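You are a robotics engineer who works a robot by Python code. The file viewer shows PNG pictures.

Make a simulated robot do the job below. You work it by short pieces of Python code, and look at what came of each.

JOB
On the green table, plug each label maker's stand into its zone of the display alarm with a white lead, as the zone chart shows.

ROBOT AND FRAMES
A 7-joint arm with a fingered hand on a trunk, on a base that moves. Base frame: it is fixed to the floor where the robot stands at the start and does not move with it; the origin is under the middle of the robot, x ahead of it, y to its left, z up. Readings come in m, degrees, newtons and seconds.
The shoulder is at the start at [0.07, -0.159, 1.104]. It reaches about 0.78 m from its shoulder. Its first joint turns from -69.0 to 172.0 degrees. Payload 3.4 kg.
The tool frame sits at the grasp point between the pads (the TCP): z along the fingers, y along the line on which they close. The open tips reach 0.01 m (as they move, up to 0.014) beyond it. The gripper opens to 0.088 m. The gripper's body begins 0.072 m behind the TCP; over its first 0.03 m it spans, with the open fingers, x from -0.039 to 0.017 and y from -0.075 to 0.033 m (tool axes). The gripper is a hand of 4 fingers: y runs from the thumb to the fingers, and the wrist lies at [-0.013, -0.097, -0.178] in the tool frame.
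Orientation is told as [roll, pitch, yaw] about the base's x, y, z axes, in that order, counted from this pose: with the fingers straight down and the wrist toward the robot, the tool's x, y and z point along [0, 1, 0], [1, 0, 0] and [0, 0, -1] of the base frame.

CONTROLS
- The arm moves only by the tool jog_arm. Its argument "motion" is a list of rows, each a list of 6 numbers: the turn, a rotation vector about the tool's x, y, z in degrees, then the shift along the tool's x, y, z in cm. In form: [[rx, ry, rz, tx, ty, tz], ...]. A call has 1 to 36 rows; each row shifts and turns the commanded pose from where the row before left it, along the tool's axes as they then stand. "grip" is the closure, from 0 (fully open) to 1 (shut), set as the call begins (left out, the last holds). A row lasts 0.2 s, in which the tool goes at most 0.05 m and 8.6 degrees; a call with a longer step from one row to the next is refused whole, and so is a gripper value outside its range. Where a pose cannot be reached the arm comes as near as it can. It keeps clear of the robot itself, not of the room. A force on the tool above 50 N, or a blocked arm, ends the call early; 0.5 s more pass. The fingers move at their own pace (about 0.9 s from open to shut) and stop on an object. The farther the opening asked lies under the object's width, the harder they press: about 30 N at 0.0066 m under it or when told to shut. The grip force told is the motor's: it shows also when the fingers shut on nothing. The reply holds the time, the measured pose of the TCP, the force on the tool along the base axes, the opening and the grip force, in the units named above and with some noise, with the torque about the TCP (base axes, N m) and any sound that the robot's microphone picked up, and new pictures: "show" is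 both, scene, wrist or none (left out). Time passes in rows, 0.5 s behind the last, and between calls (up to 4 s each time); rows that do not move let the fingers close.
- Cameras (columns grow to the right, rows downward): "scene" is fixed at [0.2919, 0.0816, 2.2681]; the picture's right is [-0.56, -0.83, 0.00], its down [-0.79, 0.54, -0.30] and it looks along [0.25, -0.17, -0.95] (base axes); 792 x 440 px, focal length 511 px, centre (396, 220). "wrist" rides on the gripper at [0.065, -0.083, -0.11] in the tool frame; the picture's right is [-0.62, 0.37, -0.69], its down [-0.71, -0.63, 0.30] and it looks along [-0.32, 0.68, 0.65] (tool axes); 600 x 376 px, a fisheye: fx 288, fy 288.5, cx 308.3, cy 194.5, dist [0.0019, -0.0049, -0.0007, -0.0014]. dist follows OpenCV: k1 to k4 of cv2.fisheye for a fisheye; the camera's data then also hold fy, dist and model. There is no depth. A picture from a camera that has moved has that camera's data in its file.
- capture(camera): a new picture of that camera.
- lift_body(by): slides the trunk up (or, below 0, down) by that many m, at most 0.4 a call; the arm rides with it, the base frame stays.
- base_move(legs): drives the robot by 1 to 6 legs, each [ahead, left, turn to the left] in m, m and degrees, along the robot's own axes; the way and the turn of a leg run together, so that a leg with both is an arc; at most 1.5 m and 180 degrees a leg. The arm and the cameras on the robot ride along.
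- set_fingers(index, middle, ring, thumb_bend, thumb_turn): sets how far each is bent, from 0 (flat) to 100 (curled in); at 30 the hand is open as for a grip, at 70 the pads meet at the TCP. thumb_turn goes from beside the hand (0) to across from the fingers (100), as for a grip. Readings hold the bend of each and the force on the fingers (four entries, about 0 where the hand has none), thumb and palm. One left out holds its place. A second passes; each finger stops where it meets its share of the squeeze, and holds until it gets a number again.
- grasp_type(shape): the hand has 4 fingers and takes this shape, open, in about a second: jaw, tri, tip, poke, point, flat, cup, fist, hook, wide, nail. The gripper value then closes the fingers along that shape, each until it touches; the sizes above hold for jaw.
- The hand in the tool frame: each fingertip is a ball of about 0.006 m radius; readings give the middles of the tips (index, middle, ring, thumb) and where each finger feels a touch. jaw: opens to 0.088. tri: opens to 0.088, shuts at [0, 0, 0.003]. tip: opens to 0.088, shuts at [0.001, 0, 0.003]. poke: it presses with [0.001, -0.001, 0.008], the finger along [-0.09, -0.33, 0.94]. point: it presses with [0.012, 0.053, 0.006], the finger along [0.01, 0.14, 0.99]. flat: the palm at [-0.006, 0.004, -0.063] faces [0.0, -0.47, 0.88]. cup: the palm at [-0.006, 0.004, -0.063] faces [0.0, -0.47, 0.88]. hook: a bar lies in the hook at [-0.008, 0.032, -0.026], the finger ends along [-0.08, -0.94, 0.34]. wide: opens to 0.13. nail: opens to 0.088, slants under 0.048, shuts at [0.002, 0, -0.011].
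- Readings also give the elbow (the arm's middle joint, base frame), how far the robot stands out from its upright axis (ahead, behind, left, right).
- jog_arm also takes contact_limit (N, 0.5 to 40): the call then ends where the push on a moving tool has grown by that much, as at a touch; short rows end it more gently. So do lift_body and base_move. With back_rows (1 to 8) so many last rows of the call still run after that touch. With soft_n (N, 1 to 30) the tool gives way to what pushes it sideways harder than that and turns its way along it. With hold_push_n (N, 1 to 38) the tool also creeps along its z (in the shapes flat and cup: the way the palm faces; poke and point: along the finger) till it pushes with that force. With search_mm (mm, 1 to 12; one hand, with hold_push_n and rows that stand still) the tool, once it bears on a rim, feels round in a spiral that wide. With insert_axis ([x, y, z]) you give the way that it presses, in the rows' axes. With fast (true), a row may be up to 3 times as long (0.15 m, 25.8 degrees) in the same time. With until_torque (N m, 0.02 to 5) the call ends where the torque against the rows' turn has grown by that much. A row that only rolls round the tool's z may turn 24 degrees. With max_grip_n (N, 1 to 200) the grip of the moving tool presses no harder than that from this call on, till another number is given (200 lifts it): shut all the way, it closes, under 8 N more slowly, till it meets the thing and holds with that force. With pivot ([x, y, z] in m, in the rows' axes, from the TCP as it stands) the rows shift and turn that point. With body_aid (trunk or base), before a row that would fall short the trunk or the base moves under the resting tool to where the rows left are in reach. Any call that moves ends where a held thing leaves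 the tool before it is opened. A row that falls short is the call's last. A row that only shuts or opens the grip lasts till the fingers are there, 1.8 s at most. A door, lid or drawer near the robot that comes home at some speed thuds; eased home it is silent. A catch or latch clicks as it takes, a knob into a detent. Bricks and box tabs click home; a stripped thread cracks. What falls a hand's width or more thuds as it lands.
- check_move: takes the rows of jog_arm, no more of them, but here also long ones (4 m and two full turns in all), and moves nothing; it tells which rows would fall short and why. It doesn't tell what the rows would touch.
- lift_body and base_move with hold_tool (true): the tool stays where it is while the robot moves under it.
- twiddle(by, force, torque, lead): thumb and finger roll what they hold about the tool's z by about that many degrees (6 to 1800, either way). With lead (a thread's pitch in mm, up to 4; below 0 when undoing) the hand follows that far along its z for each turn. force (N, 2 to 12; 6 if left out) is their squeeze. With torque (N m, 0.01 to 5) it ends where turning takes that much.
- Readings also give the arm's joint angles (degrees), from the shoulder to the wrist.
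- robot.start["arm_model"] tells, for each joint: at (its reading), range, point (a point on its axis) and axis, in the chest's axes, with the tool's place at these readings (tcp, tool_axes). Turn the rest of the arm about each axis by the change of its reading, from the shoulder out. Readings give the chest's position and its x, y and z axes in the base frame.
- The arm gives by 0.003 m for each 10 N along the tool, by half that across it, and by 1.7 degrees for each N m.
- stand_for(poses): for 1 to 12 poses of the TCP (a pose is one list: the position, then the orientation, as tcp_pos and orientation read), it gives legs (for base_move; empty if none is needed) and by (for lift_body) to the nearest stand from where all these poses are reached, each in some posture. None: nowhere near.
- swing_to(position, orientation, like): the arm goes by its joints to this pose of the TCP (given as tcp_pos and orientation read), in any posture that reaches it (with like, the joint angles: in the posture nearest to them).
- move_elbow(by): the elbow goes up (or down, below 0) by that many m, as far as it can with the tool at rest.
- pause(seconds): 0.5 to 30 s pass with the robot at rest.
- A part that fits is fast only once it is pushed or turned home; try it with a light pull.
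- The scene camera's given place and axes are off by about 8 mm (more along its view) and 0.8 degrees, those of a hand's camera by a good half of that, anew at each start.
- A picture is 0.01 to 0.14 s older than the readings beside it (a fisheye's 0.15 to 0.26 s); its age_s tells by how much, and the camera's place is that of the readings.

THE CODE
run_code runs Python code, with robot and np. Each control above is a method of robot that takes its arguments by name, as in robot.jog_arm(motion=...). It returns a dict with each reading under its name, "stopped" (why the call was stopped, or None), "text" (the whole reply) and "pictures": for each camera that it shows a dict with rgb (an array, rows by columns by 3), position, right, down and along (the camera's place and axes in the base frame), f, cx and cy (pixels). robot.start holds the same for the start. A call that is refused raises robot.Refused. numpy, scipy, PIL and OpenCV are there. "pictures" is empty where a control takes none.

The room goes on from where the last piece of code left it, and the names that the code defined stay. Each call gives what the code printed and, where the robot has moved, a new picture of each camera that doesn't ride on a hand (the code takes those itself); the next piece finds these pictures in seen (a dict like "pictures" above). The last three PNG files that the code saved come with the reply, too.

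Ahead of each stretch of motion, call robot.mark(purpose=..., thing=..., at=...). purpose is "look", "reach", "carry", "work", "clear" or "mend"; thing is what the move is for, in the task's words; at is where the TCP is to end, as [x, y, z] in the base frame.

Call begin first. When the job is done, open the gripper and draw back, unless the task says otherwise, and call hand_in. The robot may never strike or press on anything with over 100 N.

Request:
begin()

```text
The code runs in /workdir/runs/start0.
clock: 0.0
tcp_pos: [0.3884, -0.4669, 1.1448]
orientation: [0.1, 0.0, 0.0]
contact_force: [0.9, 0.0, 0.0]
torque: [-0.01, -0.01, 0.0]
width: 0.0876
grasp_force: 0.0
shape: jaw
bend: [30.0, 30.0, 30.0, 30.0, 97.0]
finger forces: [0.0, 0.0, 0.0, 0.0, 0.1, 0.0]
fingertips: [[0.0052, 0.0488, 0.0017], [-0.009, 0.0502, 0.002], [-0.0227, 0.0502, -0.0004], [0.0, -0.0493, 0.0013]]
joint angles: [169.6, 10.5, -56.3, 89.7, 39.1, -59.5, -71.9]
elbow: [0.1362, -0.2319, 1.3695]
trunk travel left (down, up): [-0.727, 0.113]
robot x, y, heading: [-0.0038, 0.0031, -0.0]
stands out: [0.452, 0.225, 0.223, 0.527]
chest position: [0.0002, -0.0016, 1.1033]
chest axes: [[1.0, 0.0, -0.0001], [0.0, 1.0, 0.0015], [0.0001, -0.0015, 1.0]]
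at 0 s; pictures: scene
```

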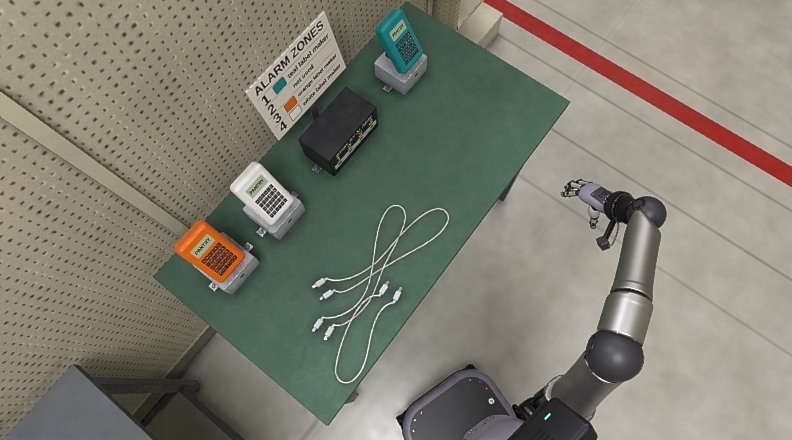

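```python
import numpy as np, cv2
from PIL import Image
print(robot.start.keys())
for k,v in robot.start.items():
    if k not in('pictures','text'): print(k, v)
p=robot.start['pictures']['scene']
print({k:v for k,v in p.items() if k!='rgb'})
imgs=[robot.capture(camera='scene') for i in range(6)]
print(imgs[0].keys())
S=np.mean([i['pictures']['scene']['rgb'].astype(float) for i in imgs],0).astype(np.uint8)
def crop(img,x0,y0,x1,y1,s,name):
    Image.fromarray(img[y0:y1,x0:x1]).resize(((x1-x0)*s,(y1-y0)*s),Image.BICUBIC).save(name)
crop(S,230,0,450,190,6,'a.png')
crop(S,280,190,470,400,6,'b.png')
w=robot.capture(camera='wrist')['pictures']['wrist']
print({k:v for k,v in w.items() if k!='rgb'})
Image.fromarray(w['rgb']).resize((1200,752),Image.BICUBIC).save('c.png')
```

```text
dict_keys(['stopped', 'text', 'clock', 'tcp_pos', 'orientation', 'contact_force', 'torque', 'width', 'grasp_force', 'shape', 'bend', 'finger forces', 'fingertips', 'joint angles', 'elbow', 'trunk travel left (down, up)', 'robot x, y, heading', 'stands out', 'chest position', 'chest axes', 'pictures', 'arm_model'])
stopped None
clock 0.0
tcp_pos [0.3884, -0.4669, 1.1448]
orientation [0.1, 0.0, 0.0]
contact_force [0.9, 0.0, 0.0]
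torque [-0.01, -0.01, 0.0]
width 0.0876
grasp_force 0.0
shape jaw
bend [30.0, 30.0, 30.0, 30.0, 97.0]
finger forces [0.0, 0.0, 0.0, 0.0, 0.1, 0.0]
fingertips [[0.0052, 0.0488, 0.0017], [-0.009, 0.0502, 0.002], [-0.0227, 0.0502, -0.0004], [0.0, -0.0493, 0.0013]]
joint angles [169.6, 10.5, -56.3, 89.7, 39.1, -59.5, -71.9]
elbow [0.1362, -0.2319, 1.3695]
trunk travel left (down, up) [-0.727, 0.113]
robot x, y, heading [-0.0038, 0.0031, -0.0]
stands out [0.452, 0.225, 0.223, 0.527]
chest position [0.0002, -0.0016, 1.1033]
chest axes [[1.0, 0.0, -0.0001], [0.0, 1.0, 0.0015], [0.0001, -0.0015, 1.0]]
arm_model {'at': [169.63, 10.52, -56.32, 89.73, 39.11, -59.47, -71.94], 'range': [[-66.0, 170.0], [-23.0, 147.0], [-147.0, 147.0], [2.0, 144.0], [-164.0, 164.0], [-115.0, 115.0], [-172.0, 172.0]], 'point': [[0.0699, -0.0905, 0.0004], [0.0699, -0.1571, 0.0005], [0.0847, -0.1723, 0.0817], [0.1342, -0.2312, 0.264], [0.1877, -0.3129, 0.2689], [0.2909, -0.4757, 0.2206], [0.324, -0.4758, 0.1767]], 'axis': [[0.0, -1.0, 0.0015], [0.9837, -0.0003, -0.1799], [0.1769, -0.1811, 0.9674], [0.8368, 0.5452, -0.0509], [0.519, -0.8194, -0.2434], [-0.7593, -0.3112, -0.5715], [0.6018, -0.0016, -0.7986]], 'slides': [False, False, False, False, False, False, False], 'tcp': [0.3877, -0.4635, 0.0427], 'tool_axes': [[-0.0001, 1.0, -0.002], [1.0, 0.0001, 0.0], [0.0, -0.002, -1.0]]}
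{'position': array([0.2919, 0.0816, 2.2681]), 'right': array([-0.5633, -0.8262,  0.    ]), 'down': array([-0.7873,  0.5367, -0.3035]), 'along': array([ 0.2507, -0.171 , -0.9528]), 'f': 510.7, 'cx': 396.0, 'cy': 220.0, 'age_s': 0.114}
dict_keys(['stopped', 'text', 'taken', 'pictures'])
{'position': array([ 0.3042, -0.4018,  1.257 ]), 'right': array([ 0.3683, -0.621 ,  0.6919]), 'down': array([-0.6302, -0.7138, -0.3052]), 'along': array([ 0.6835, -0.3237, -0.6542]), 'f': 288.0, 'cx': 308.3, 'cy': 194.5, 'fy': 288.5, 'dist': array([ 0.0019, -0.0049, -0.0007, -0.0014]), 'model': 'fisheye', 'age_s': 0.24}
at 0 s; pictures: a.png, b.png, c.png
```

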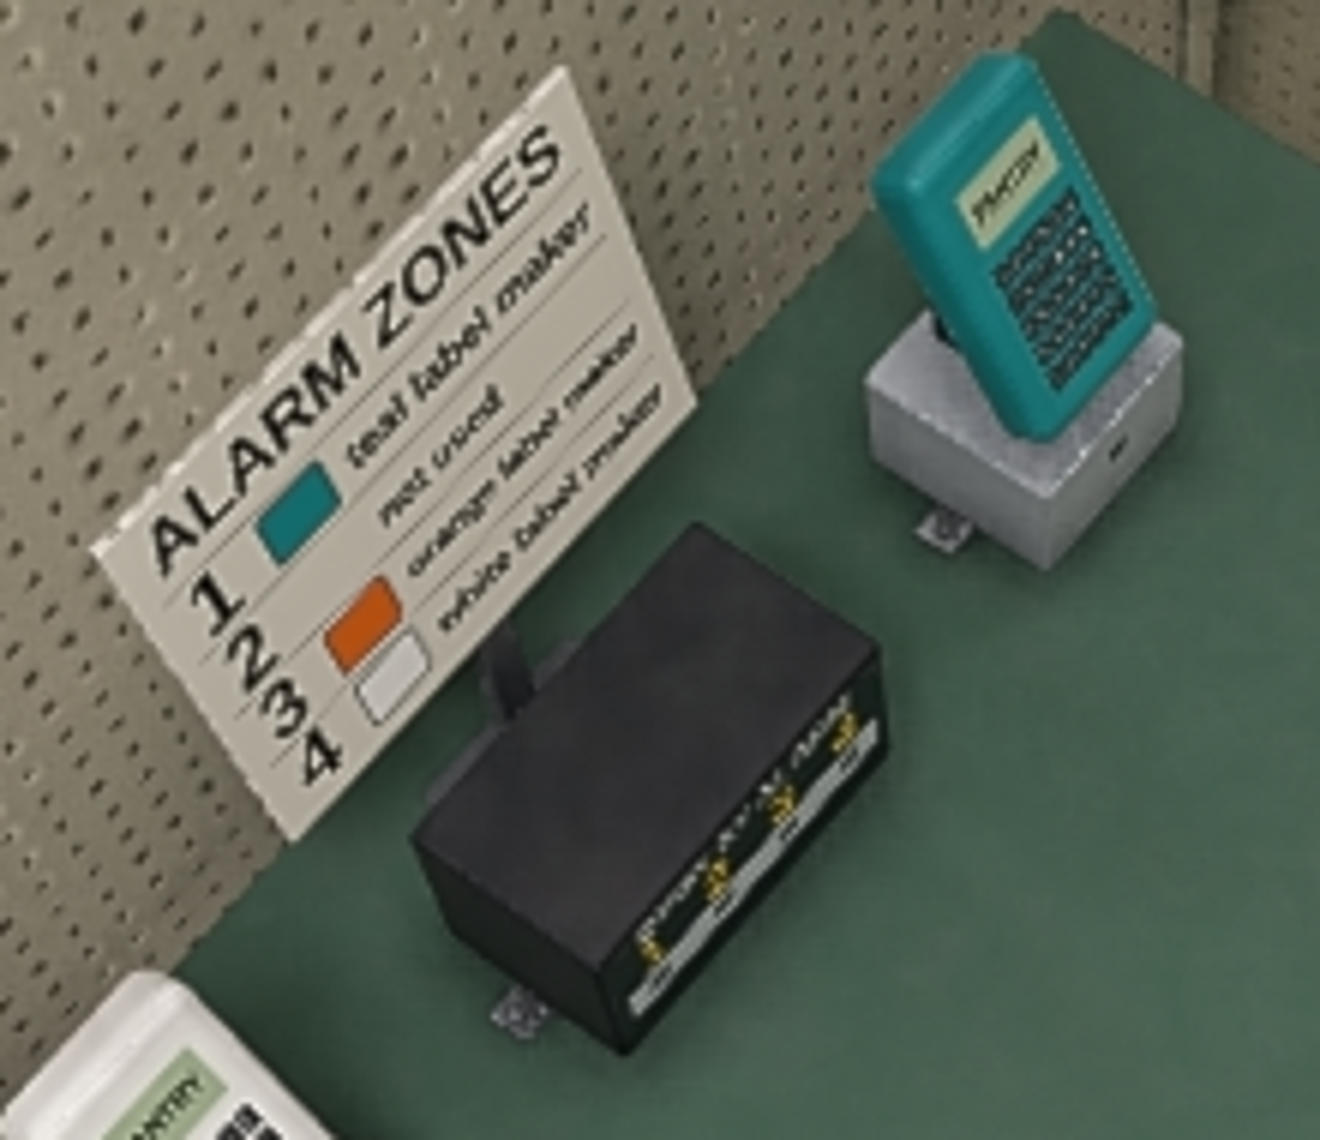

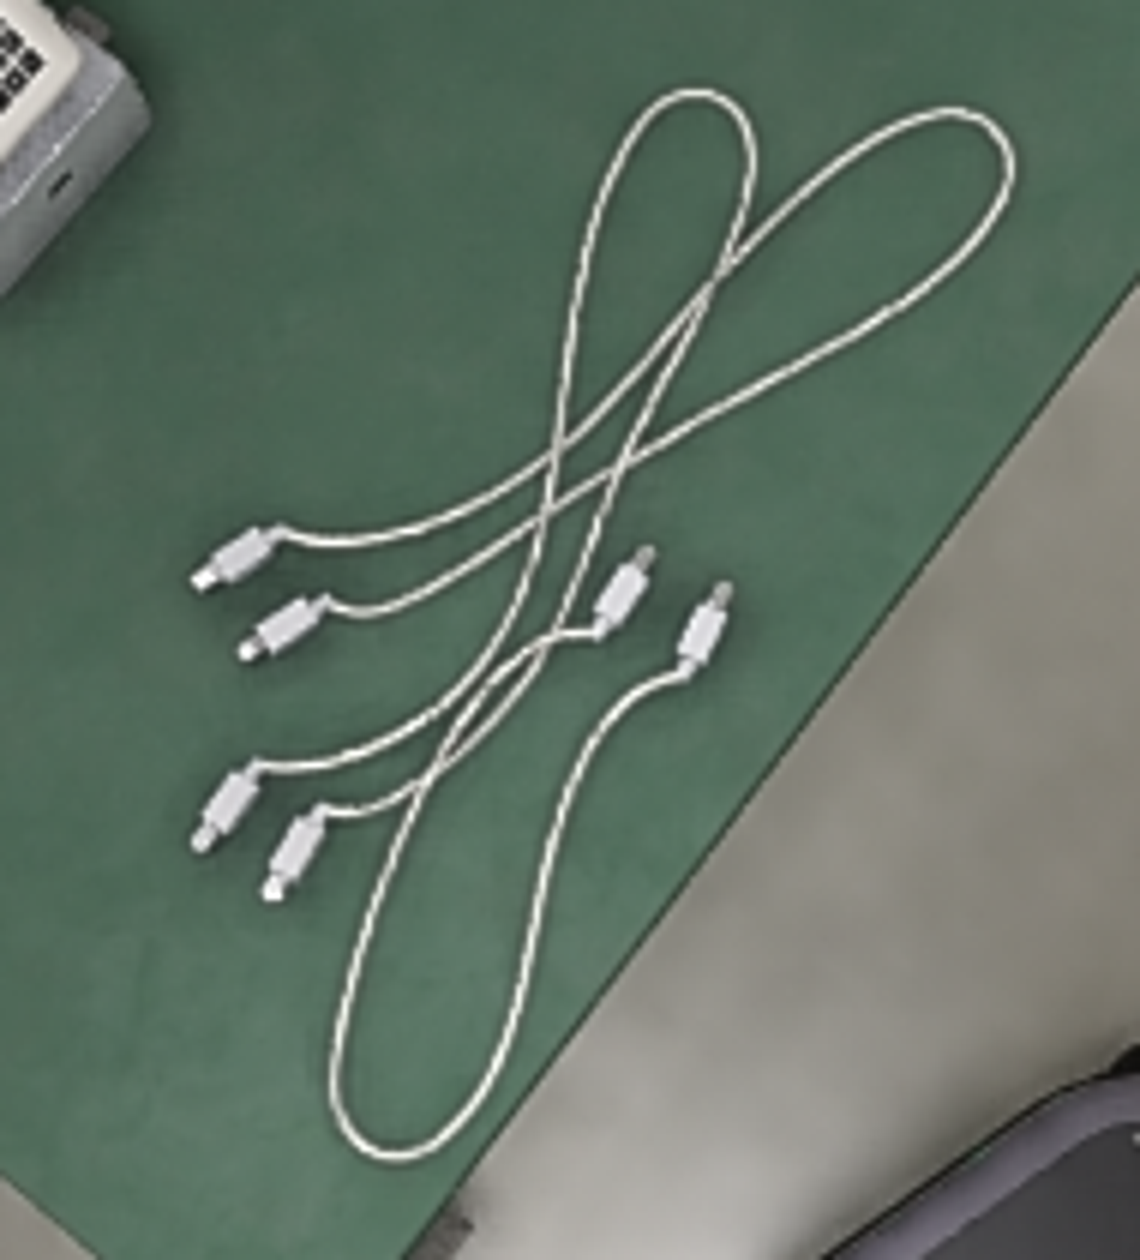

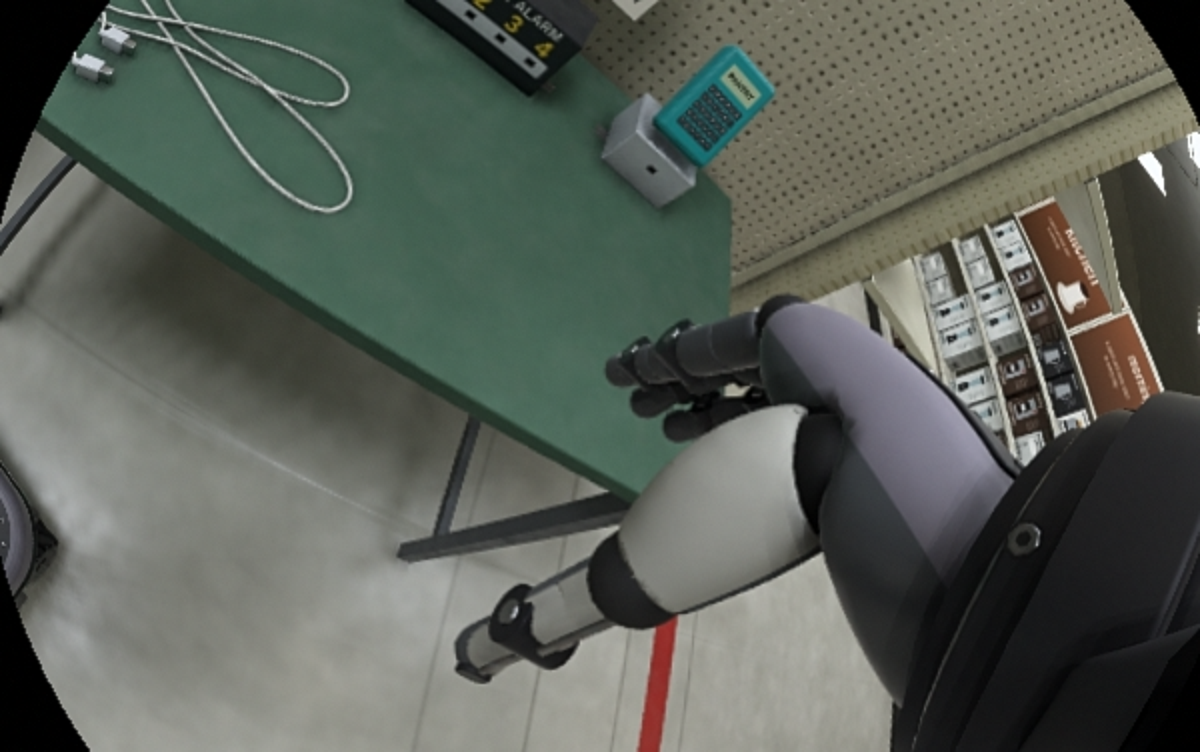

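```python
from scipy.spatial.transform import Rotation as Rot
def grab(cam,n=6):
    ps=[robot.capture(camera=cam)['pictures'][cam] for i in range(n)]
    p=dict(ps[-1]); p['rgb']=np.mean([q['rgb'].astype(float) for q in ps],0).round().astype(np.uint8)
    for k in ('position','right','down','along'):
        p[k]=np.mean([q[k] for q in ps],0)
    return p
def ray(p,u,v):
    if p.get('model')=='fisheye':
        x=(u-p['cx'])/p['f']; y=(v-p['cy'])/p['fy']; td=np.hypot(x,y); k=p['dist']; t=td
        for i in range(10):
            t=td/(1+k[0]*t**2+k[1]*t**4+k[2]*t**6+k[3]*t**8)
        s=np.sin(t)/max(td,1e-9); d=np.array([x*s,y*s,np.cos(t)])
    else:
        d=np.array([(u-p['cx'])/p['f'],(v-p['cy'])/p['f'],1.])
    d=d[0]*p['right']+d[1]*p['down']+d[2]*p['along']
    return np.array(p['position']),d/np.linalg.norm(d)
def proj(p,X):
    X=np.atleast_2d(X)-p['position']; x=X@p['right'];y=X@p['down'];z=X@p['along']
    if p.get('model')=='fisheye':
        r=np.hypot(x,y);t=np.arctan2(r,z);k=p['dist'];td=t*(1+k[0]*t**2+k[1]*t**4+k[2]*t**6+k[3]*t**8)
        return np.squeeze(np.stack([p['cx']+p['f']*td*x/r,p['cy']+p['fy']*td*y/r],-1))
    return np.squeeze(np.stack([p['cx']+p['f']*x/z,p['cy']+p['f']*y/z],-1))
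def onz(p,u,v,z):
    o,d=ray(p,u,v); return o+d*(z-o[2])/d[2]
def tri(rs):
    A=np.zeros((3,3));b=np.zeros(3)
    for o,d in rs:
        M=np.eye(3)-np.outer(d,d);A+=M;b+=M@o
    X=np.linalg.solve(A,b)
    return X,[round(float(np.linalg.norm(np.cross(X-o,d))),4) for o,d in rs]
np.set_printoptions(precision=4,suppress=True,linewidth=160)
from PIL import ImageDraw
def gcrop(img,x0,y0,x1,y1,s,name,step=10,pts=None,gamma=1.0):
    a=img[y0:y1,x0:x1]
    if gamma!=1: a=(255*(a/255.)**gamma).astype(np.uint8)
    im=Image.fromarray(a).resize(((x1-x0)*s,(y1-y0)*s),Image.BICUBIC);d=ImageDraw.Draw(im)
    for x in range(-(-x0//step)*step,x1,step):
        X=(x-x0+.5)*s; d.line([X,0,X,8],fill=(255,255,0)); d.text((X+2,8),str(x),fill=(255,255,0))
    for y in range(-(-y0//step)*step,y1,step):
        Y=(y-y0+.5)*s; d.line([0,Y,8,Y],fill=(255,255,0)); d.text((10,Y-5),str(y),fill=(255,255,0))
    if pts is not None:
        for u,v in np.atleast_2d(pts):
            X=(u-x0+.5)*s;Y=(v-y0+.5)*s; d.ellipse([X-2,Y-2,X+2,Y+2],fill=(255,0,0))
    im.save(name)
S0=grab('scene',10);W0=grab('wrist',10)
gcrop(S0['rgb'],160,150,320,300,8,'a.png')
gcrop(W0['rgb'],190,0,400,120,6,'b.png')
gcrop(W0['rgb'],10,0,200,120,6,'c.png')
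```

```text
at 0 s; pictures: a.png, b.png, c.png
```

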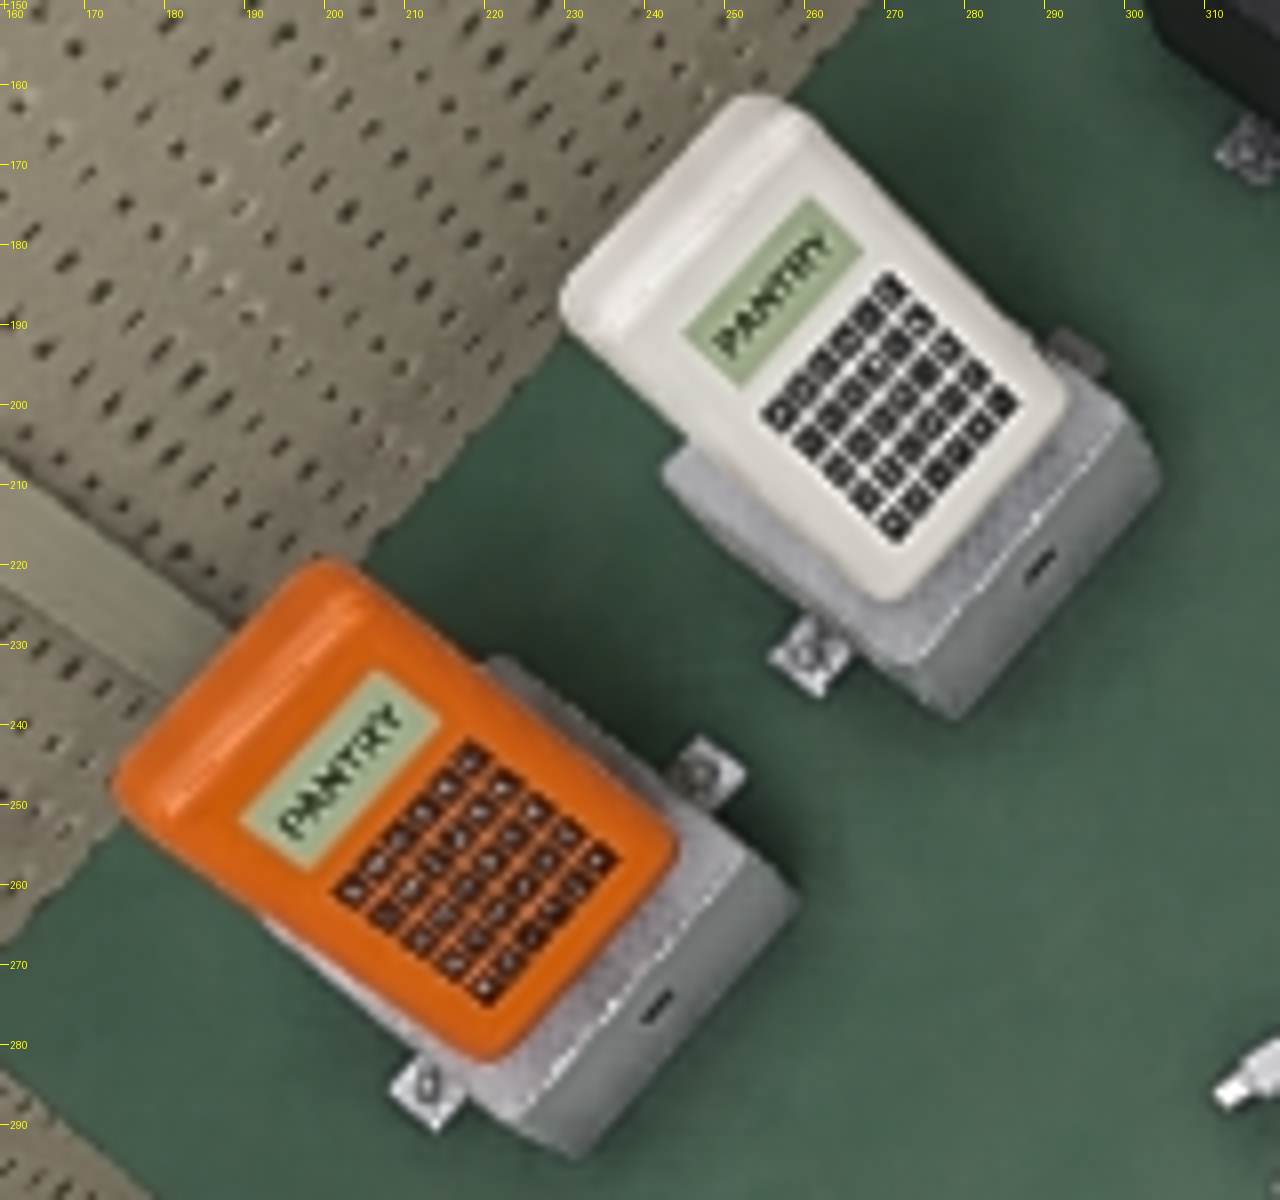

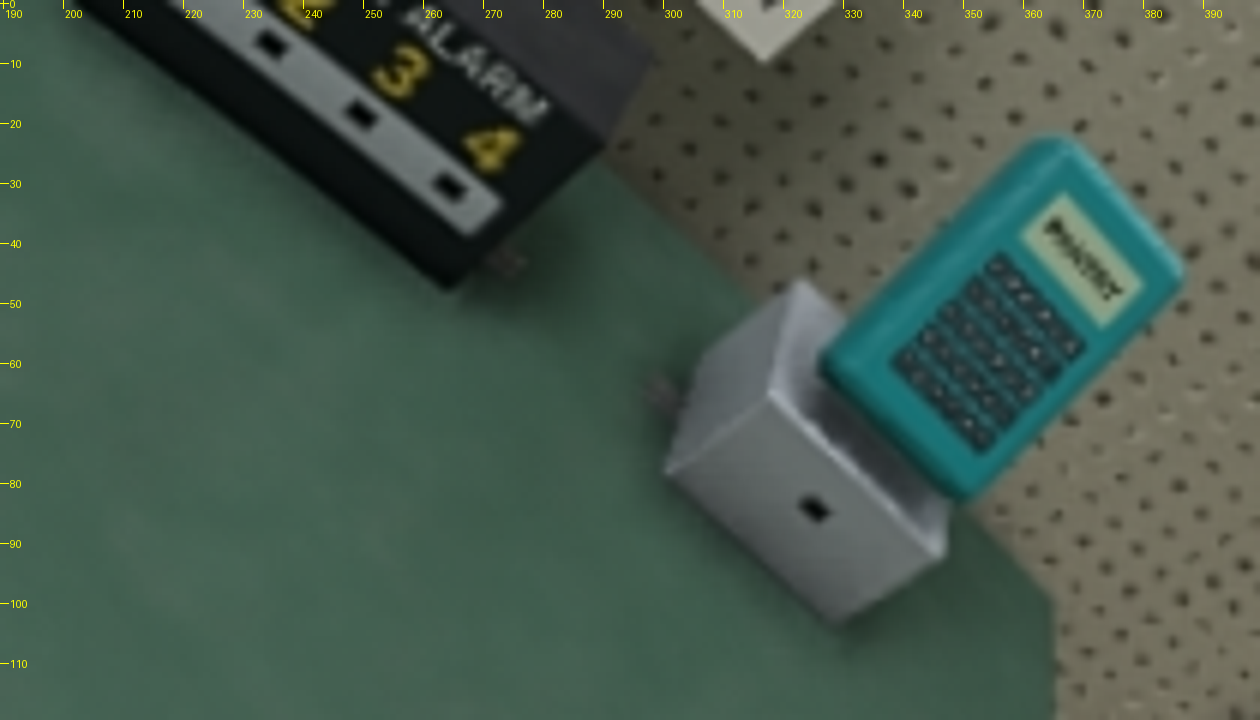

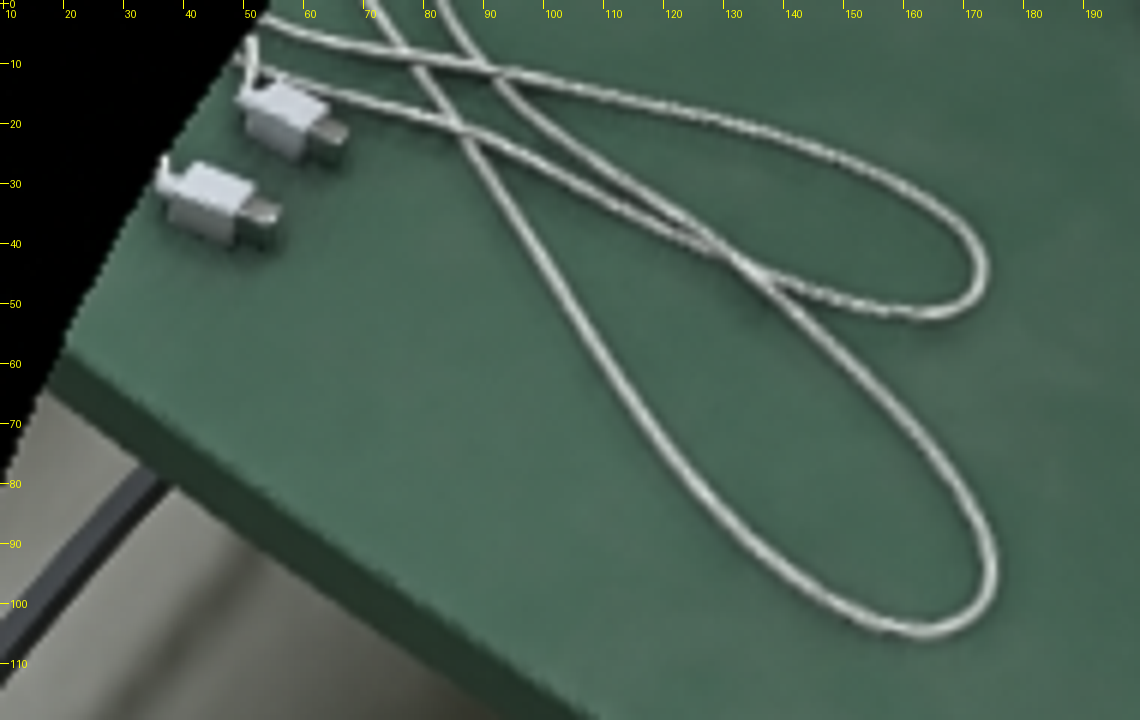

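```python
def sa(x,y): return (230+x/6-.5, y/6-.5)
def sb(x,y): return (280+x/6-.5,190+y/6-.5)
def wb(x,y): return (190+x/6-.5, y/6-.5)
def wc(x,y): return (10+x/6-.5, y/6-.5)
prs={'teal sock':(sa(1119,448),wb(814,509)),
'teal FL bottom':(sa(1047,570),wb(667,471)),
'teal FR bottom':(sa(1183,405),wb(838,624)),
'teal FL top':(sa(1047,497),wb(772,396)),
'teal FR top':(sa(1183,340),wb(944,553)),
'z4':(sa(850,766),wb(450,187)),
'z3':(sa(789,832),wb(361,115)),
'z2':(sa(725,904),wb(271,45)),
'al FR top':(sa(879,648),wb(607,140)),
'al FR bot':(sa(889,748),wb(447,291)),
'plugC1':(sb(622,591),wc(286,99)),
'plugC2':(sb(703,631),wc(213,184)),
'cross':(sb(717,277),wc(735,262)),
}
for k,(a,b) in prs.items():
    print(k,*tri([ray(S0,*a),ray(W0,*b)]))
```

```text
teal sock [ 0.9991 -0.466   0.9089] [0.0113, 0.0113]
teal FL bottom [ 0.979  -0.4106  0.8734] [0.0092, 0.0092]
teal FR bottom [ 1.0204 -0.521   0.8719] [0.0141, 0.0141]
teal FL top [ 0.9836 -0.4125  0.9339] [0.009, 0.009]
teal FR top [ 1.0189 -0.5173  0.9368] [0.0112, 0.0112]
z4 [ 0.9259 -0.2592  0.9105] [0.005, 0.005]
z3 [ 0.9122 -0.2145  0.9102] [0.0055, 0.0055]
z2 [ 0.8981 -0.1688  0.9091] [0.0047, 0.0047]
al FR top [ 0.9421 -0.2883  0.9696] [0.0068, 0.0068]
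al FR bot [ 0.9409 -0.2892  0.8697] [0.0076, 0.0076]
plugC1 [ 0.5169 -0.0289  0.8879] [0.0027, 0.0027]
plugC2 [ 0.4824 -0.0493  0.888 ] [0.004, 0.004]
cross [ 0.6167 -0.1503  0.8752] [0.0019, 0.0019]
at 0 s; pictures: none, as the robot has not moved
```

```python
def topmap(p,z,x0,x1,y0,y1,res,name,grid=0.05):
    xs=np.arange(x1,x0,-res);ys=np.arange(y1,y0,-res)
    X,Y=np.meshgrid(xs,ys,indexing='ij')
    uv=proj(p,np.stack([X.ravel(),Y.ravel(),np.full(X.size,z)],1)).reshape(*X.shape,2).astype(np.float32)
    im=Image.fromarray(cv2.remap(p['rgb'],uv[...,0],uv[...,1],cv2.INTER_CUBIC));d=ImageDraw.Draw(im,'RGBA')
    for x in np.arange(np.ceil(x0/grid)*grid,x1,grid):
        r=(x1-x)/res;d.line([0,r,len(ys),r],fill=(255,255,0,50));d.text((2,r),'%.3f'%x,fill=(255,255,0,255))
    for y in np.arange(np.ceil(y0/grid)*grid,y1,grid):
        c=(y1-y)/res;d.line([c,0,c,len(xs)],fill=(255,255,0,50));d.text((c+2,2),'%.3f'%y,fill=(255,255,0,255))
    im.save(name)
topmap(S0,0.872,0.1,1.25,-0.8,0.55,0.001,'a.png')
```

```text
at 0 s; pictures: a.png
```

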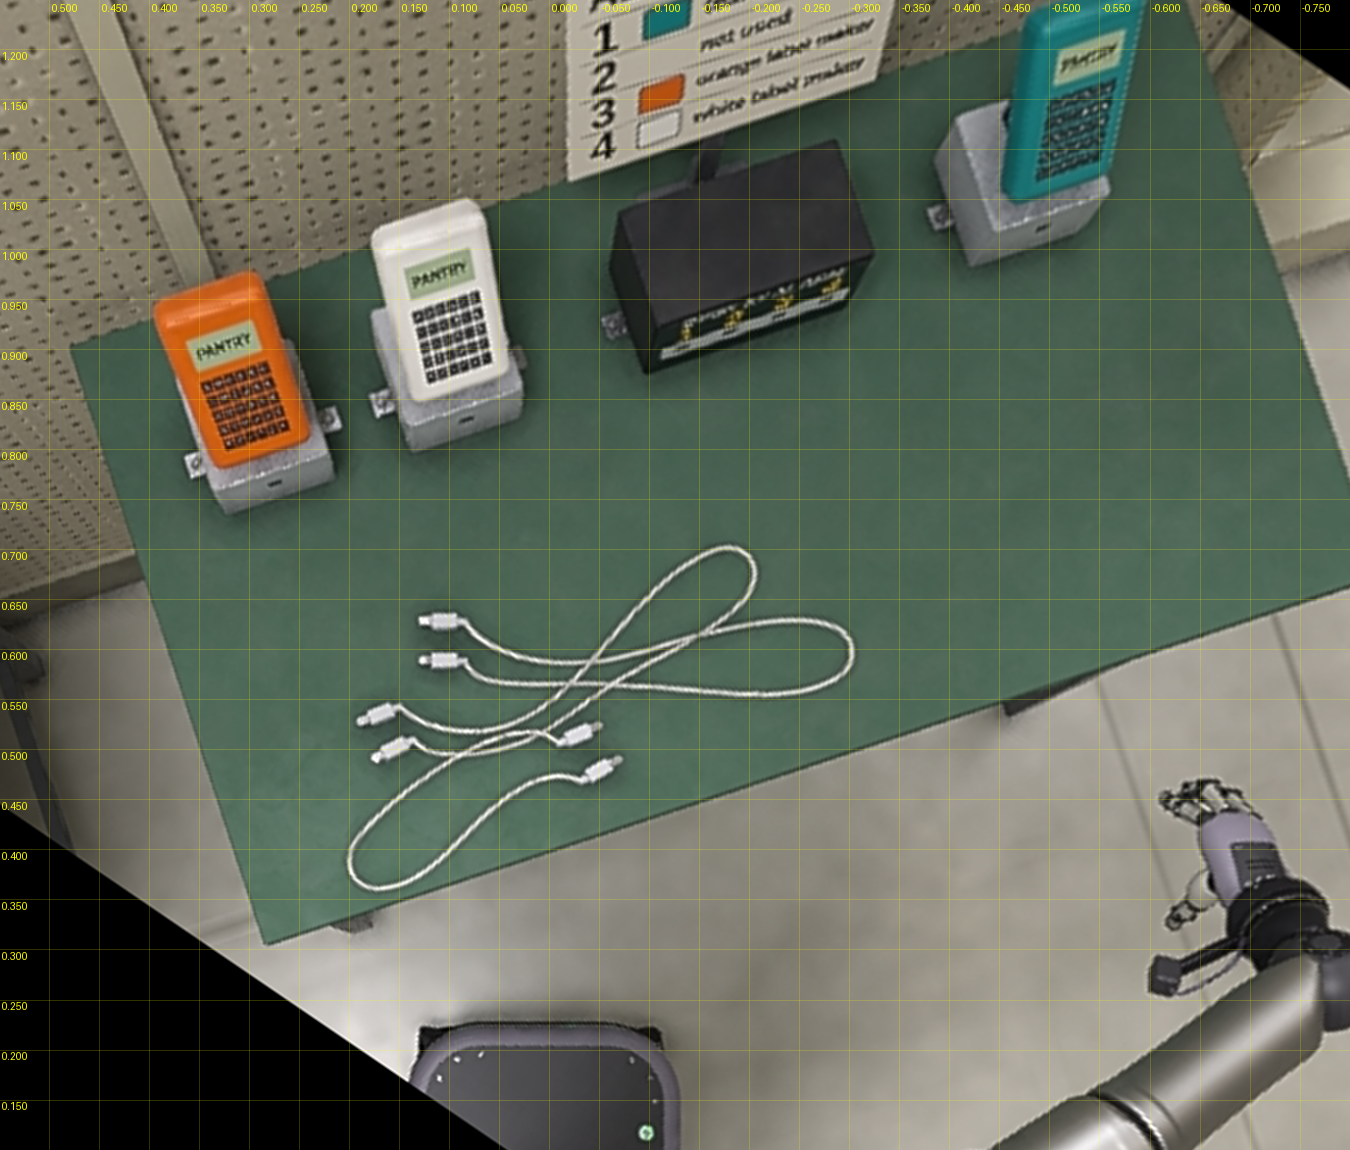

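```python
from scipy.optimize import least_squares
AM=robot.start['arm_model']
q0=np.array(AM['at']);QR=np.array(AM['range']);JP=np.array(AM['point']);JA=np.array(AM['axis']);JA/=np.linalg.norm(JA,axis=1)[:,None]
T0p=np.array(AM['tcp']);T0R=np.array(AM['tool_axes']).T
R00=np.array([[0,1,0],[1,0,0],[0,0,-1.]]).T
def o2R(o): return Rot.from_euler('xyz',o,degrees=True).as_matrix()@R00
def R2o(R): return Rot.from_matrix(R@R00.T).as_euler('xyz',degrees=True)
def rod(a,t):
    K=np.array([[0,-a[2],a[1]],[a[2],0,-a[0]],[-a[1],a[0],0]]);return np.eye(3)+np.sin(t)*K+(1-np.cos(t))*K@K
def fk(q,full=False):
    R=np.eye(3);t=np.zeros(3);ps=[];ax=[]
    for i in range(7):
        ps.append(R@JP[i]+t);ax.append(R@JA[i])
        Ri=rod(JA[i],np.radians(q[i]-q0[i]));t=t+R@(JP[i]-Ri@JP[i]);R=R@Ri
    if full: return R@T0p+t,R@T0R,np.array(ps),np.array(ax)
    return R@T0p+t,R@T0R
def ik(p,R,q,iters=80,center=0.15):
    q=np.array(q,float);mid=QR.mean(1);half=(QR[:,1]-QR[:,0])/2
    for it in range(iters):
        P,Rr,ps,ax=fk(q,True)
        e=np.r_[p-P,0.3*Rot.from_matrix(R@Rr.T).as_rotvec()]
        J=np.r_[np.cross(ax,P-ps).T,0.3*ax.T]
        Ji=J.T@np.linalg.inv(J@J.T+1e-4*np.eye(6))
        g=-((q-mid)/half)**5*center*(it<iters-10)
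        dq=Ji@e+(np.eye(7)-np.linalg.pinv(J)@J)@g
        dq*=min(1,0.3/max(np.abs(dq).max(),1e-9))
        q=np.clip(q+np.degrees(dq),QR[:,0],QR[:,1])
    P,Rr=fk(q);err=np.linalg.norm(p-P)+0.3*np.linalg.norm(Rot.from_matrix(R@Rr.T).as_rotvec())
    return q,err,np.minimum(q-QR[:,0],QR[:,1]-q).min()
def gripR(head,tilt):
    # plug axis heading 'head' (deg); tool x toward plug nose, hand leaned back by tilt
    h=np.radians(head);t=np.radians(tilt);a=np.array([np.cos(h),np.sin(h),0]);up=np.array([0,0,1.])
    x=a*np.cos(t)+up*np.sin(t);z=a*np.sin(t)-up*np.cos(t);return np.stack([x,np.cross(z,x),z],1)
def tochest(p,R,b):
    Rb=rod([0,0,1],np.radians(b[2]));return Rb.T@(np.array(p)-[b[0],b[1],b[3]]),Rb.T@R
H=18.;nn=np.array([np.cos(np.radians(H)),np.sin(np.radians(H)),0]);tt=np.array([-nn[1],nn[0],0]);up=np.array([0,0,1.])
socks={'orange':[0.745,0.27,0.91],'white':[0.812,0.088,0.91],'z1':[0.885,-0.125,0.91],'z3':[0.912,-0.2145,0.91],'z4':[0.926,-0.259,0.91],'teal':[0.999,-0.466,0.91]}
plugs={'A1':([0.626,0.105,0.88],90),'A2':([0.586,0.105,0.88],90),'B1':([0.533,0.168,0.88],110),'B2':([0.498,0.155,0.88],113),'C1':([0.512,-0.03,0.88],-70),'C2':([0.476,-0.05,0.88],-62)}
import time;t0=time.time()
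rng=np.random.default_rng(0)
def best(p,R,b,n=5):
    pc,Rc=tochest(p,R,b);out=[]
    for s in [q0]+[rng.uniform(QR[:,0],QR[:,1]) for i in range(n)]:
        q,e,m=ik(pc,Rc,s,50)
        if e<2e-3: out.append((m,q))
    return max(out,key=lambda a:a[0]) if out else (None,None)
for bt,bz,bh in [(-0.2,1.2,18),(0,1.2,18),(-0.2,1.1,18)]:
    bp=nn*0.12+tt*bt;b=[bp[0],bp[1],bh,bz];print('base',np.round(b,3))
    for k,(p,h) in plugs.items():
        if k in('A2','B2'):continue
        m,q=best(p,gripR(h,25),b);print(' ',k,m and round(m),None if q is None else q.round())
    for k,p in socks.items():
        m,q=best(np.array(p)-0.015*nn,gripR(H,25),b);print(' ',k,m and round(m),None if q is None else q.round())
print(time.time()-t0)
```

```text
base [ 0.176 -0.153 18.     1.2  ]
  A1 41 [ 76.  18.  75.  99.  27.  66. -52.]
  B1 34 [ 64.  11.  85.  99.  22.  65. -72.]
  C1 20 [ 89.  -0.  59.  74. 125.  95.  73.]
  C2 24 [ 92.   1.  57.  88. 124.  90.  75.]
  orange None None
  white None None
  z1 28 [101.   5.  24.  56.  95.  58. -28.]
  z3 44 [100.  21.  33.  58.  80.  57. -32.]
  z4 53 [ 92.  33.  54.  56.  63.  62. -40.]
  teal None None
base [ 0.114  0.037 18.     1.2  ]
  A1 30 [105.  43.  38. 114.  19.  40. -36.]
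  B1 22 [120.   6.  15. 122. -10.  39.  14.]
  C1 35 [107.  22.  33.  98. 126.  80.  55.]
  C2 33 [114.  17.  25. 111. 125.  70.  55.]
  orange None None
  white 34 [ 95.  11.  45.  56.  76.  70. -27.]
  z1 45 [ 76.  39.  88.  47.  44.  65. -56.]
  z3 9 [ 75.  18. -92.  11.  68. -42.  85.]
  z4 None None
  teal None None
base [ 0.176 -0.153 18.     1.1  ]
  A1 27 [121.   4.  46. 107.  55.  46. -30.]
  B1 29 [  95.   10.   73.  107. -135.  -61.  122.]
  C1 18 [ 106.    1.   58.   83.  -41.  -97. -107.]
  C2 19 [106.   4.  62.  96. 134.  96.  77.]
  orange None None
  white None None
  z1 36 [105.  20.  54.  64.  73.  79. -35.]
  z3 39 [118.  16.  19.  66.  98.  55. -39.]
  z4 38 [119.  15.   7.  64. 108.  46. -45.]
  teal None None
8.142977952957153
at 0 s; pictures: none, as the robot has not moved
```

```python
gcrop(S0['rgb'],300,160,700,440,3,'a.png',step=20,gamma=0.7)
gcrop(W0['rgb'],0,50,380,376,3,'b.png',step=20,gamma=0.7)
for nm,uv in [('rfoot front',(201,278)),('rleg bottom',(221,266)),('rfoot back',(310,257)),('lfoot',(1,155))]:
    print(nm,onz(W0,*uv,0.0), onz(W0,*uv,0.0)@nn,onz(W0,*uv,0.0)@tt)
for nm,uv in [('rfoot',(502,201)),('lfoot',(352,400))]:
    P=onz(S0,*uv,0.0);print(nm,P,P@nn,P@tt)
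```

```text
rfoot front [ 0.7172 -0.7647 -0.    ] 0.44581218809249334 -0.9489114612469598
rleg bottom [ 0.8322 -0.8121  0.    ] 0.5404890080617928 -1.0295194619431203
rfoot back [ 1.2629 -1.251   0.    ] 0.8145236215298066 -1.5799941165862685
lfoot [0.4003 0.2765 0.    ] 0.4661571265789043 0.1392599269793101
rfoot [ 0.6847 -0.7915  0.    ] 0.40662807582313615 -0.9644052271097027
lfoot [0.3384 0.2728 0.    ] 0.406173017926074 0.15488305604151922
at 0 s; pictures: a.png, b.png
```

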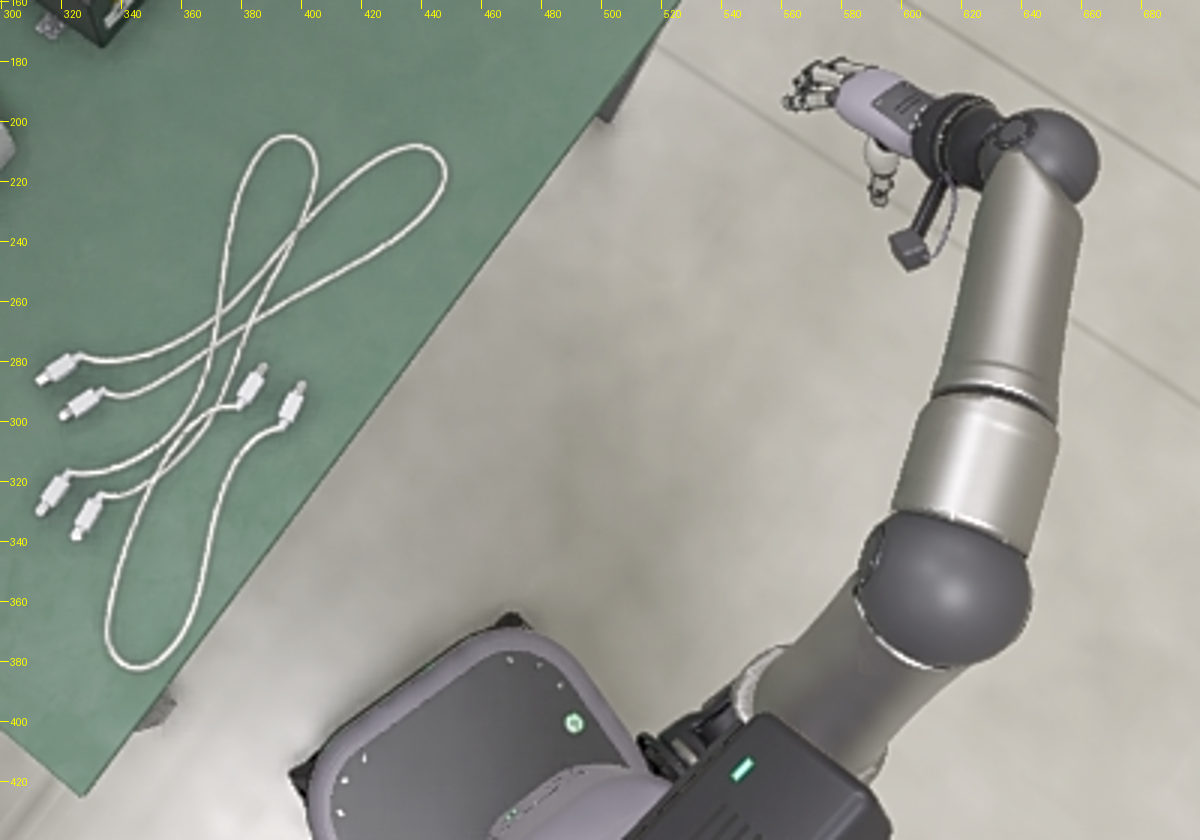

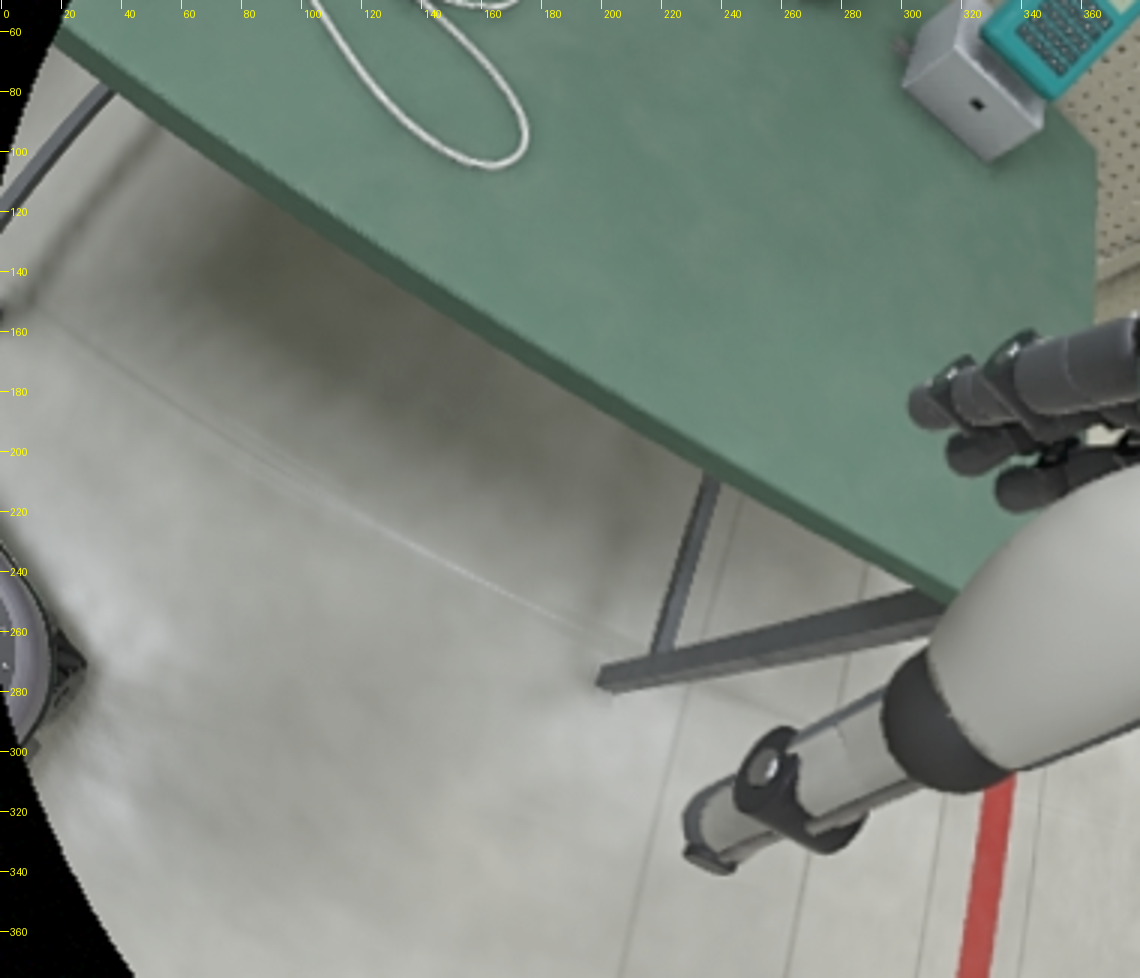

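```python
def rodb(a,t):
    K=np.array([[0,-a[2],a[1]],[a[2],0,-a[0]],[-a[1],a[0],0]]);return np.eye(3)+np.sin(t)[:,None,None]*K+(1-np.cos(t))[:,None,None]*(K@K)
def fkb(Q):
    N=len(Q);R=np.tile(np.eye(3),(N,1,1));t=np.zeros((N,3));ps=[];ax=[]
    for i in range(7):
        ps.append(R@JP[i]+t);ax.append(R@JA[i])
        Ri=rodb(JA[i],np.radians(Q[:,i]-q0[i]));t=t+np.einsum('nij,nj->ni',R,JP[i]-Ri@JP[i]);R=R@Ri
    return R@T0p+t,R@T0R,np.stack(ps,1),np.stack(ax,1)
def ikb(p,R,Q,iters=60,center=0.15):
    Q=np.array(Q,float);mid=QR.mean(1);half=(QR[:,1]-QR[:,0])/2
    for it in range(iters):
        P,Rr,ps,ax=fkb(Q)
        e=np.c_[p-P,0.3*Rot.from_matrix(R@Rr.transpose(0,2,1)).as_rotvec()]
        J=np.concatenate([np.cross(ax,P[:,None]-ps),0.3*ax],2).transpose(0,2,1)
        Ji=J.transpose(0,2,1)@np.linalg.inv(J@J.transpose(0,2,1)+2e-5*np.eye(6))
        g=-((Q-mid)/half)**5*center*(it<iters-8)
        dq=(Ji@e[...,None]+(np.eye(7)-Ji@J)@g[...,None])[...,0]
        dq*=np.minimum(1,0.3/np.maximum(np.abs(dq).max(1),1e-9))[:,None]
        Q=np.clip(Q+np.degrees(dq),QR[:,0],QR[:,1])
    P,Rr,ps,ax=fkb(Q);err=np.linalg.norm(p-P,axis=1)+0.3*np.linalg.norm(Rot.from_matrix(R@Rr.transpose(0,2,1)).as_rotvec(),axis=1)
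    m=np.minimum(Q-QR[:,0],QR[:,1]-Q).min(1);m[err>2e-3]=-1
    return Q,m,ps
def scan(poses,stands,seed=[100,20,40,70,80,60,-20]):
    P=[];RR=[]
    for (bn,bt,bh,bz) in stands:
        bp=nn*bn+tt*bt
        for p,R in poses:
            a,b=tochest(p,R,[bp[0],bp[1],bh,bz]);P.append(a);RR.append(b)
    Q,m,ps=ikb(np.array(P),np.array(RR),np.tile(seed,(len(P),1)))
    m=m.reshape(len(stands),-1);Q=Q.reshape(len(stands),-1,7)
    for i in np.argsort(-m.min(1))[:6]: print(stands[i],m[i].round())
    i=np.argmax(m.min(1));print(Q[i].round())
import itertools
for tl in (15,25):
    print('tilt',tl,'R')
    poses=[(plugs[k][0],gripR(plugs[k][1],tl)) for k in('C1','C2')]+[(np.array(socks[k])-0.01*nn,gripR(H,tl)) for k in('z1','teal')]
    scan(poses,list(itertools.product([0.15,0.19],[-0.2,-0.26,-0.32,-0.38],[0,18,30],[1.04,1.1,1.16,1.2])))
    print('L')
    poses=[(plugs[k][0],gripR(plugs[k][1],tl)) for k in('A1','B2')]+[(np.array(socks[k])-0.01*nn,gripR(H,tl)) for k in('orange','white','z3','z4')]
    scan(poses,list(itertools.product([0.13,0.16],[-0.06,0,0.06,0.12],[10,18,30],[1.04,1.1,1.16,1.2])))
```

```text
tilt 15 R
(0.19, -0.26, 30, 1.2) [33. 35. 43. 55.]
(0.19, -0.26, 30, 1.16) [31. 33. 40. 54.]
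(0.15, -0.26, 30, 1.2) [29. 32. 42. 32.]
(0.19, -0.2, 30, 1.2) [37. 28. 46. 35.]
(0.19, -0.32, 30, 1.16) [27. 28. 36. 50.]
(0.19, -0.26, 30, 1.1) [27. 29. 36. 44.]
[[ 85.  16.  68.  97. 120.  82.  88.]
 [ 86.  14.  65. 105. 118.  80.  89.]
 [109.  24.  32.  81.  87.  72. -19.]
 [107.  61.  27.  57.  79.  49. -62.]]
L
(0.16, -0.06, 30, 1.16) [13.  2. 11. 38. 56. 53.]
(0.16, 0, 30, 1.2) [15.  1. 24. 44. 45. 24.]
(0.13, -0.06, 10, 1.16) [34. 19. -1. -1. -1. -1.]
(0.13, -0.06, 10, 1.04) [29. 14. -1. -1. -1. -1.]
(0.13, -0.06, 18, 1.04) [23.  9. -1. 24. 34. -1.]
(0.13, -0.06, 18, 1.1) [24. 10. -1. 25. 35.  6.]
[[124.  37.  25. 131.  35.  55. -30.]
 [119.  24.  33. 142.  26.  61. -26.]
 [ 89. -12.  55.  26.  87.  94. -36.]
 [110.  20.  36.  73.  92.  77. -27.]
 [114.  56.  28.  64.  78.  59. -57.]
 [110.  58.  31.  55.  81.  55. -66.]]
tilt 25 R
(0.19, -0.2, 30, 1.2) [31. 33. 49. 49.]
(0.19, -0.2, 30, 1.16) [29. 29. 46. 53.]
(0.19, -0.26, 30, 1.2) [27. 29. 46. 56.]
(0.19, -0.2, 18, 1.2) [25. 27. 41. 39.]
(0.19, -0.26, 30, 1.16) [25. 28. 44. 47.]
(0.15, -0.2, 30, 1.16) [25. 29. 47. 31.]
[[ 90.  19.  60. 102. 122.  84.  90.]
 [ 91.  17.  57. 111. 119.  81.  93.]
 [114.  32.  25.  92.  73.  66.  -6.]
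 [104.  64.  25.  51.  79.  35. -60.]]
L
(0.16, 0, 18, 1.2) [21.  8.  9. 37. 46. 29.]
(0.13, 0, 30, 1.2) [21.  7. 23. 49. 42. 14.]
(0.16, -0.06, 30, 1.2) [16.  6. 15. 43. 58. 60.]
(0.13, -0.06, 30, 1.16) [18.  6.  9. 42. 59. 51.]
(0.16, 0, 18, 1.16) [17.  3. 11. 38. 51. 37.]
(0.16, 0, 30, 1.2) [15.  2. 25. 48. 57. 43.]
[[114.  37.  25. 123.  10.  44. -18.]
 [111.  29.  26. 136.  -3.  50. -20.]
 [ 85. -14.  59.  38.  71.  87. -24.]
 [102.  14.  39.  71.  77.  70. -17.]
 [ 96.  42.  37.  48.  77.  43. -54.]
 [ 87.  42.  46.  31.  85.  40. -71.]]
at 0 s; pictures: none, as the robot has not moved
```

```python
LOG=[];ST={}
def upd(r,show=True):
    ST.update({k:v for k,v in r.items() if k not in('pictures',)});LOG.append({k:v for k,v in r.items() if k not in('pictures',)})
    if show:
        print('t',r['clock'],'stop',r['stopped'],'p',r['tcp_pos'],'o',r['orientation'],'F',r['contact_force'],'T',r['torque'],'w',r['width'],'gf',r['grasp_force'],'q',r['joint angles'])
        ex=[l for l in r['text'].split('\n') if l.split(':')[0] not in ('clock','tcp_pos','orientation','contact_force','torque','width','grasp_force','shape','bend','finger forces','fingertips','joint angles','elbow','trunk travel left (down, up)','robot x, y, heading','stands out','chest position','chest axes')]
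        if ex: print('   ',ex)
    return r
def leg_to(bn,bt,bh):
    x,y,h=ST['robot x, y, heading'];d=nn*bn+tt*bt-[x,y,0];th=bh-h
    d=rod([0,0,1],-np.radians(h+th/2))@d/np.sinc(np.radians(th/2)/np.pi)
    return [float(d[0]),float(d[1]),float(th)]
upd(robot.start,False)
robot.mark(purpose='reach',thing='top white lead (stand at the table)',at=[0.783,-0.414,1.225])
r=upd(robot.lift_body(by=0.08))
leg=leg_to(0.18,-0.21,24);print(leg)
r=upd(robot.base_move(legs=[leg]));print(r['text'])
W1=grab('wrist',8)
Image.fromarray(W1['rgb']).resize((1200,752),Image.BICUBIC).save('a.png')
```

```text
t 1.5 stop None p [0.3886, -0.4673, 1.2244] o [0.1, 0.0, 0.0] F [0.4, -0.4, 0.3] T [0.0, 0.03, 0.0] w 0.0876 gf 0.1 q [169.7, 10.6, -56.3, 89.8, 39.1, -59.4, -72.0]
[0.2055367023104979, -0.19528133498570094, 24.0]
t 3.9 stop None p [0.7858, -0.4122, 1.2249] o [0.1, 0.1, 24.3] F [-0.4, 0.0, -0.3] T [0.01, 0.03, -0.01] w 0.0876 gf 0.0 q [169.7, 10.6, -56.3, 89.7, 39.0, -59.5, -71.9]
clock: 3.9
tcp_pos: [0.7858, -0.4122, 1.2249]
orientation: [0.1, 0.1, 24.3]
contact_force: [-0.4, 0.0, -0.3]
torque: [0.01, 0.03, -0.01]
width: 0.0876
grasp_force: 0.0
shape: jaw
bend: [30.0, 30.0, 30.0, 30.0, 97.0]
finger forces: [0.1, 0.1, 0.0, 0.0, 0.0, 0.0]
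fingertips: [[0.0052, 0.0488, 0.0017], [-0.009, 0.0502, 0.002], [-0.0227, 0.0502, -0.0004], [0.0, -0.0493, 0.0013]]
joint angles: [169.7, 10.6, -56.3, 89.7, 39.0, -59.5, -71.9]
elbow: [0.4604, -0.3022, 1.4474]
trunk travel left (down, up): [-0.807, 0.033]
robot x, y, heading: [0.2431, -0.1467, 24.2]
stands out: [0.453, 0.255, 0.257, 0.528]
chest position: [0.2417, -0.1467, 1.1843]
chest axes: [[0.9117, 0.4109, -0.0008], [-0.4109, 0.9117, 0.0021], [0.0016, -0.0016, 1.0]]
at 4 s; pictures: scene, a.png
```

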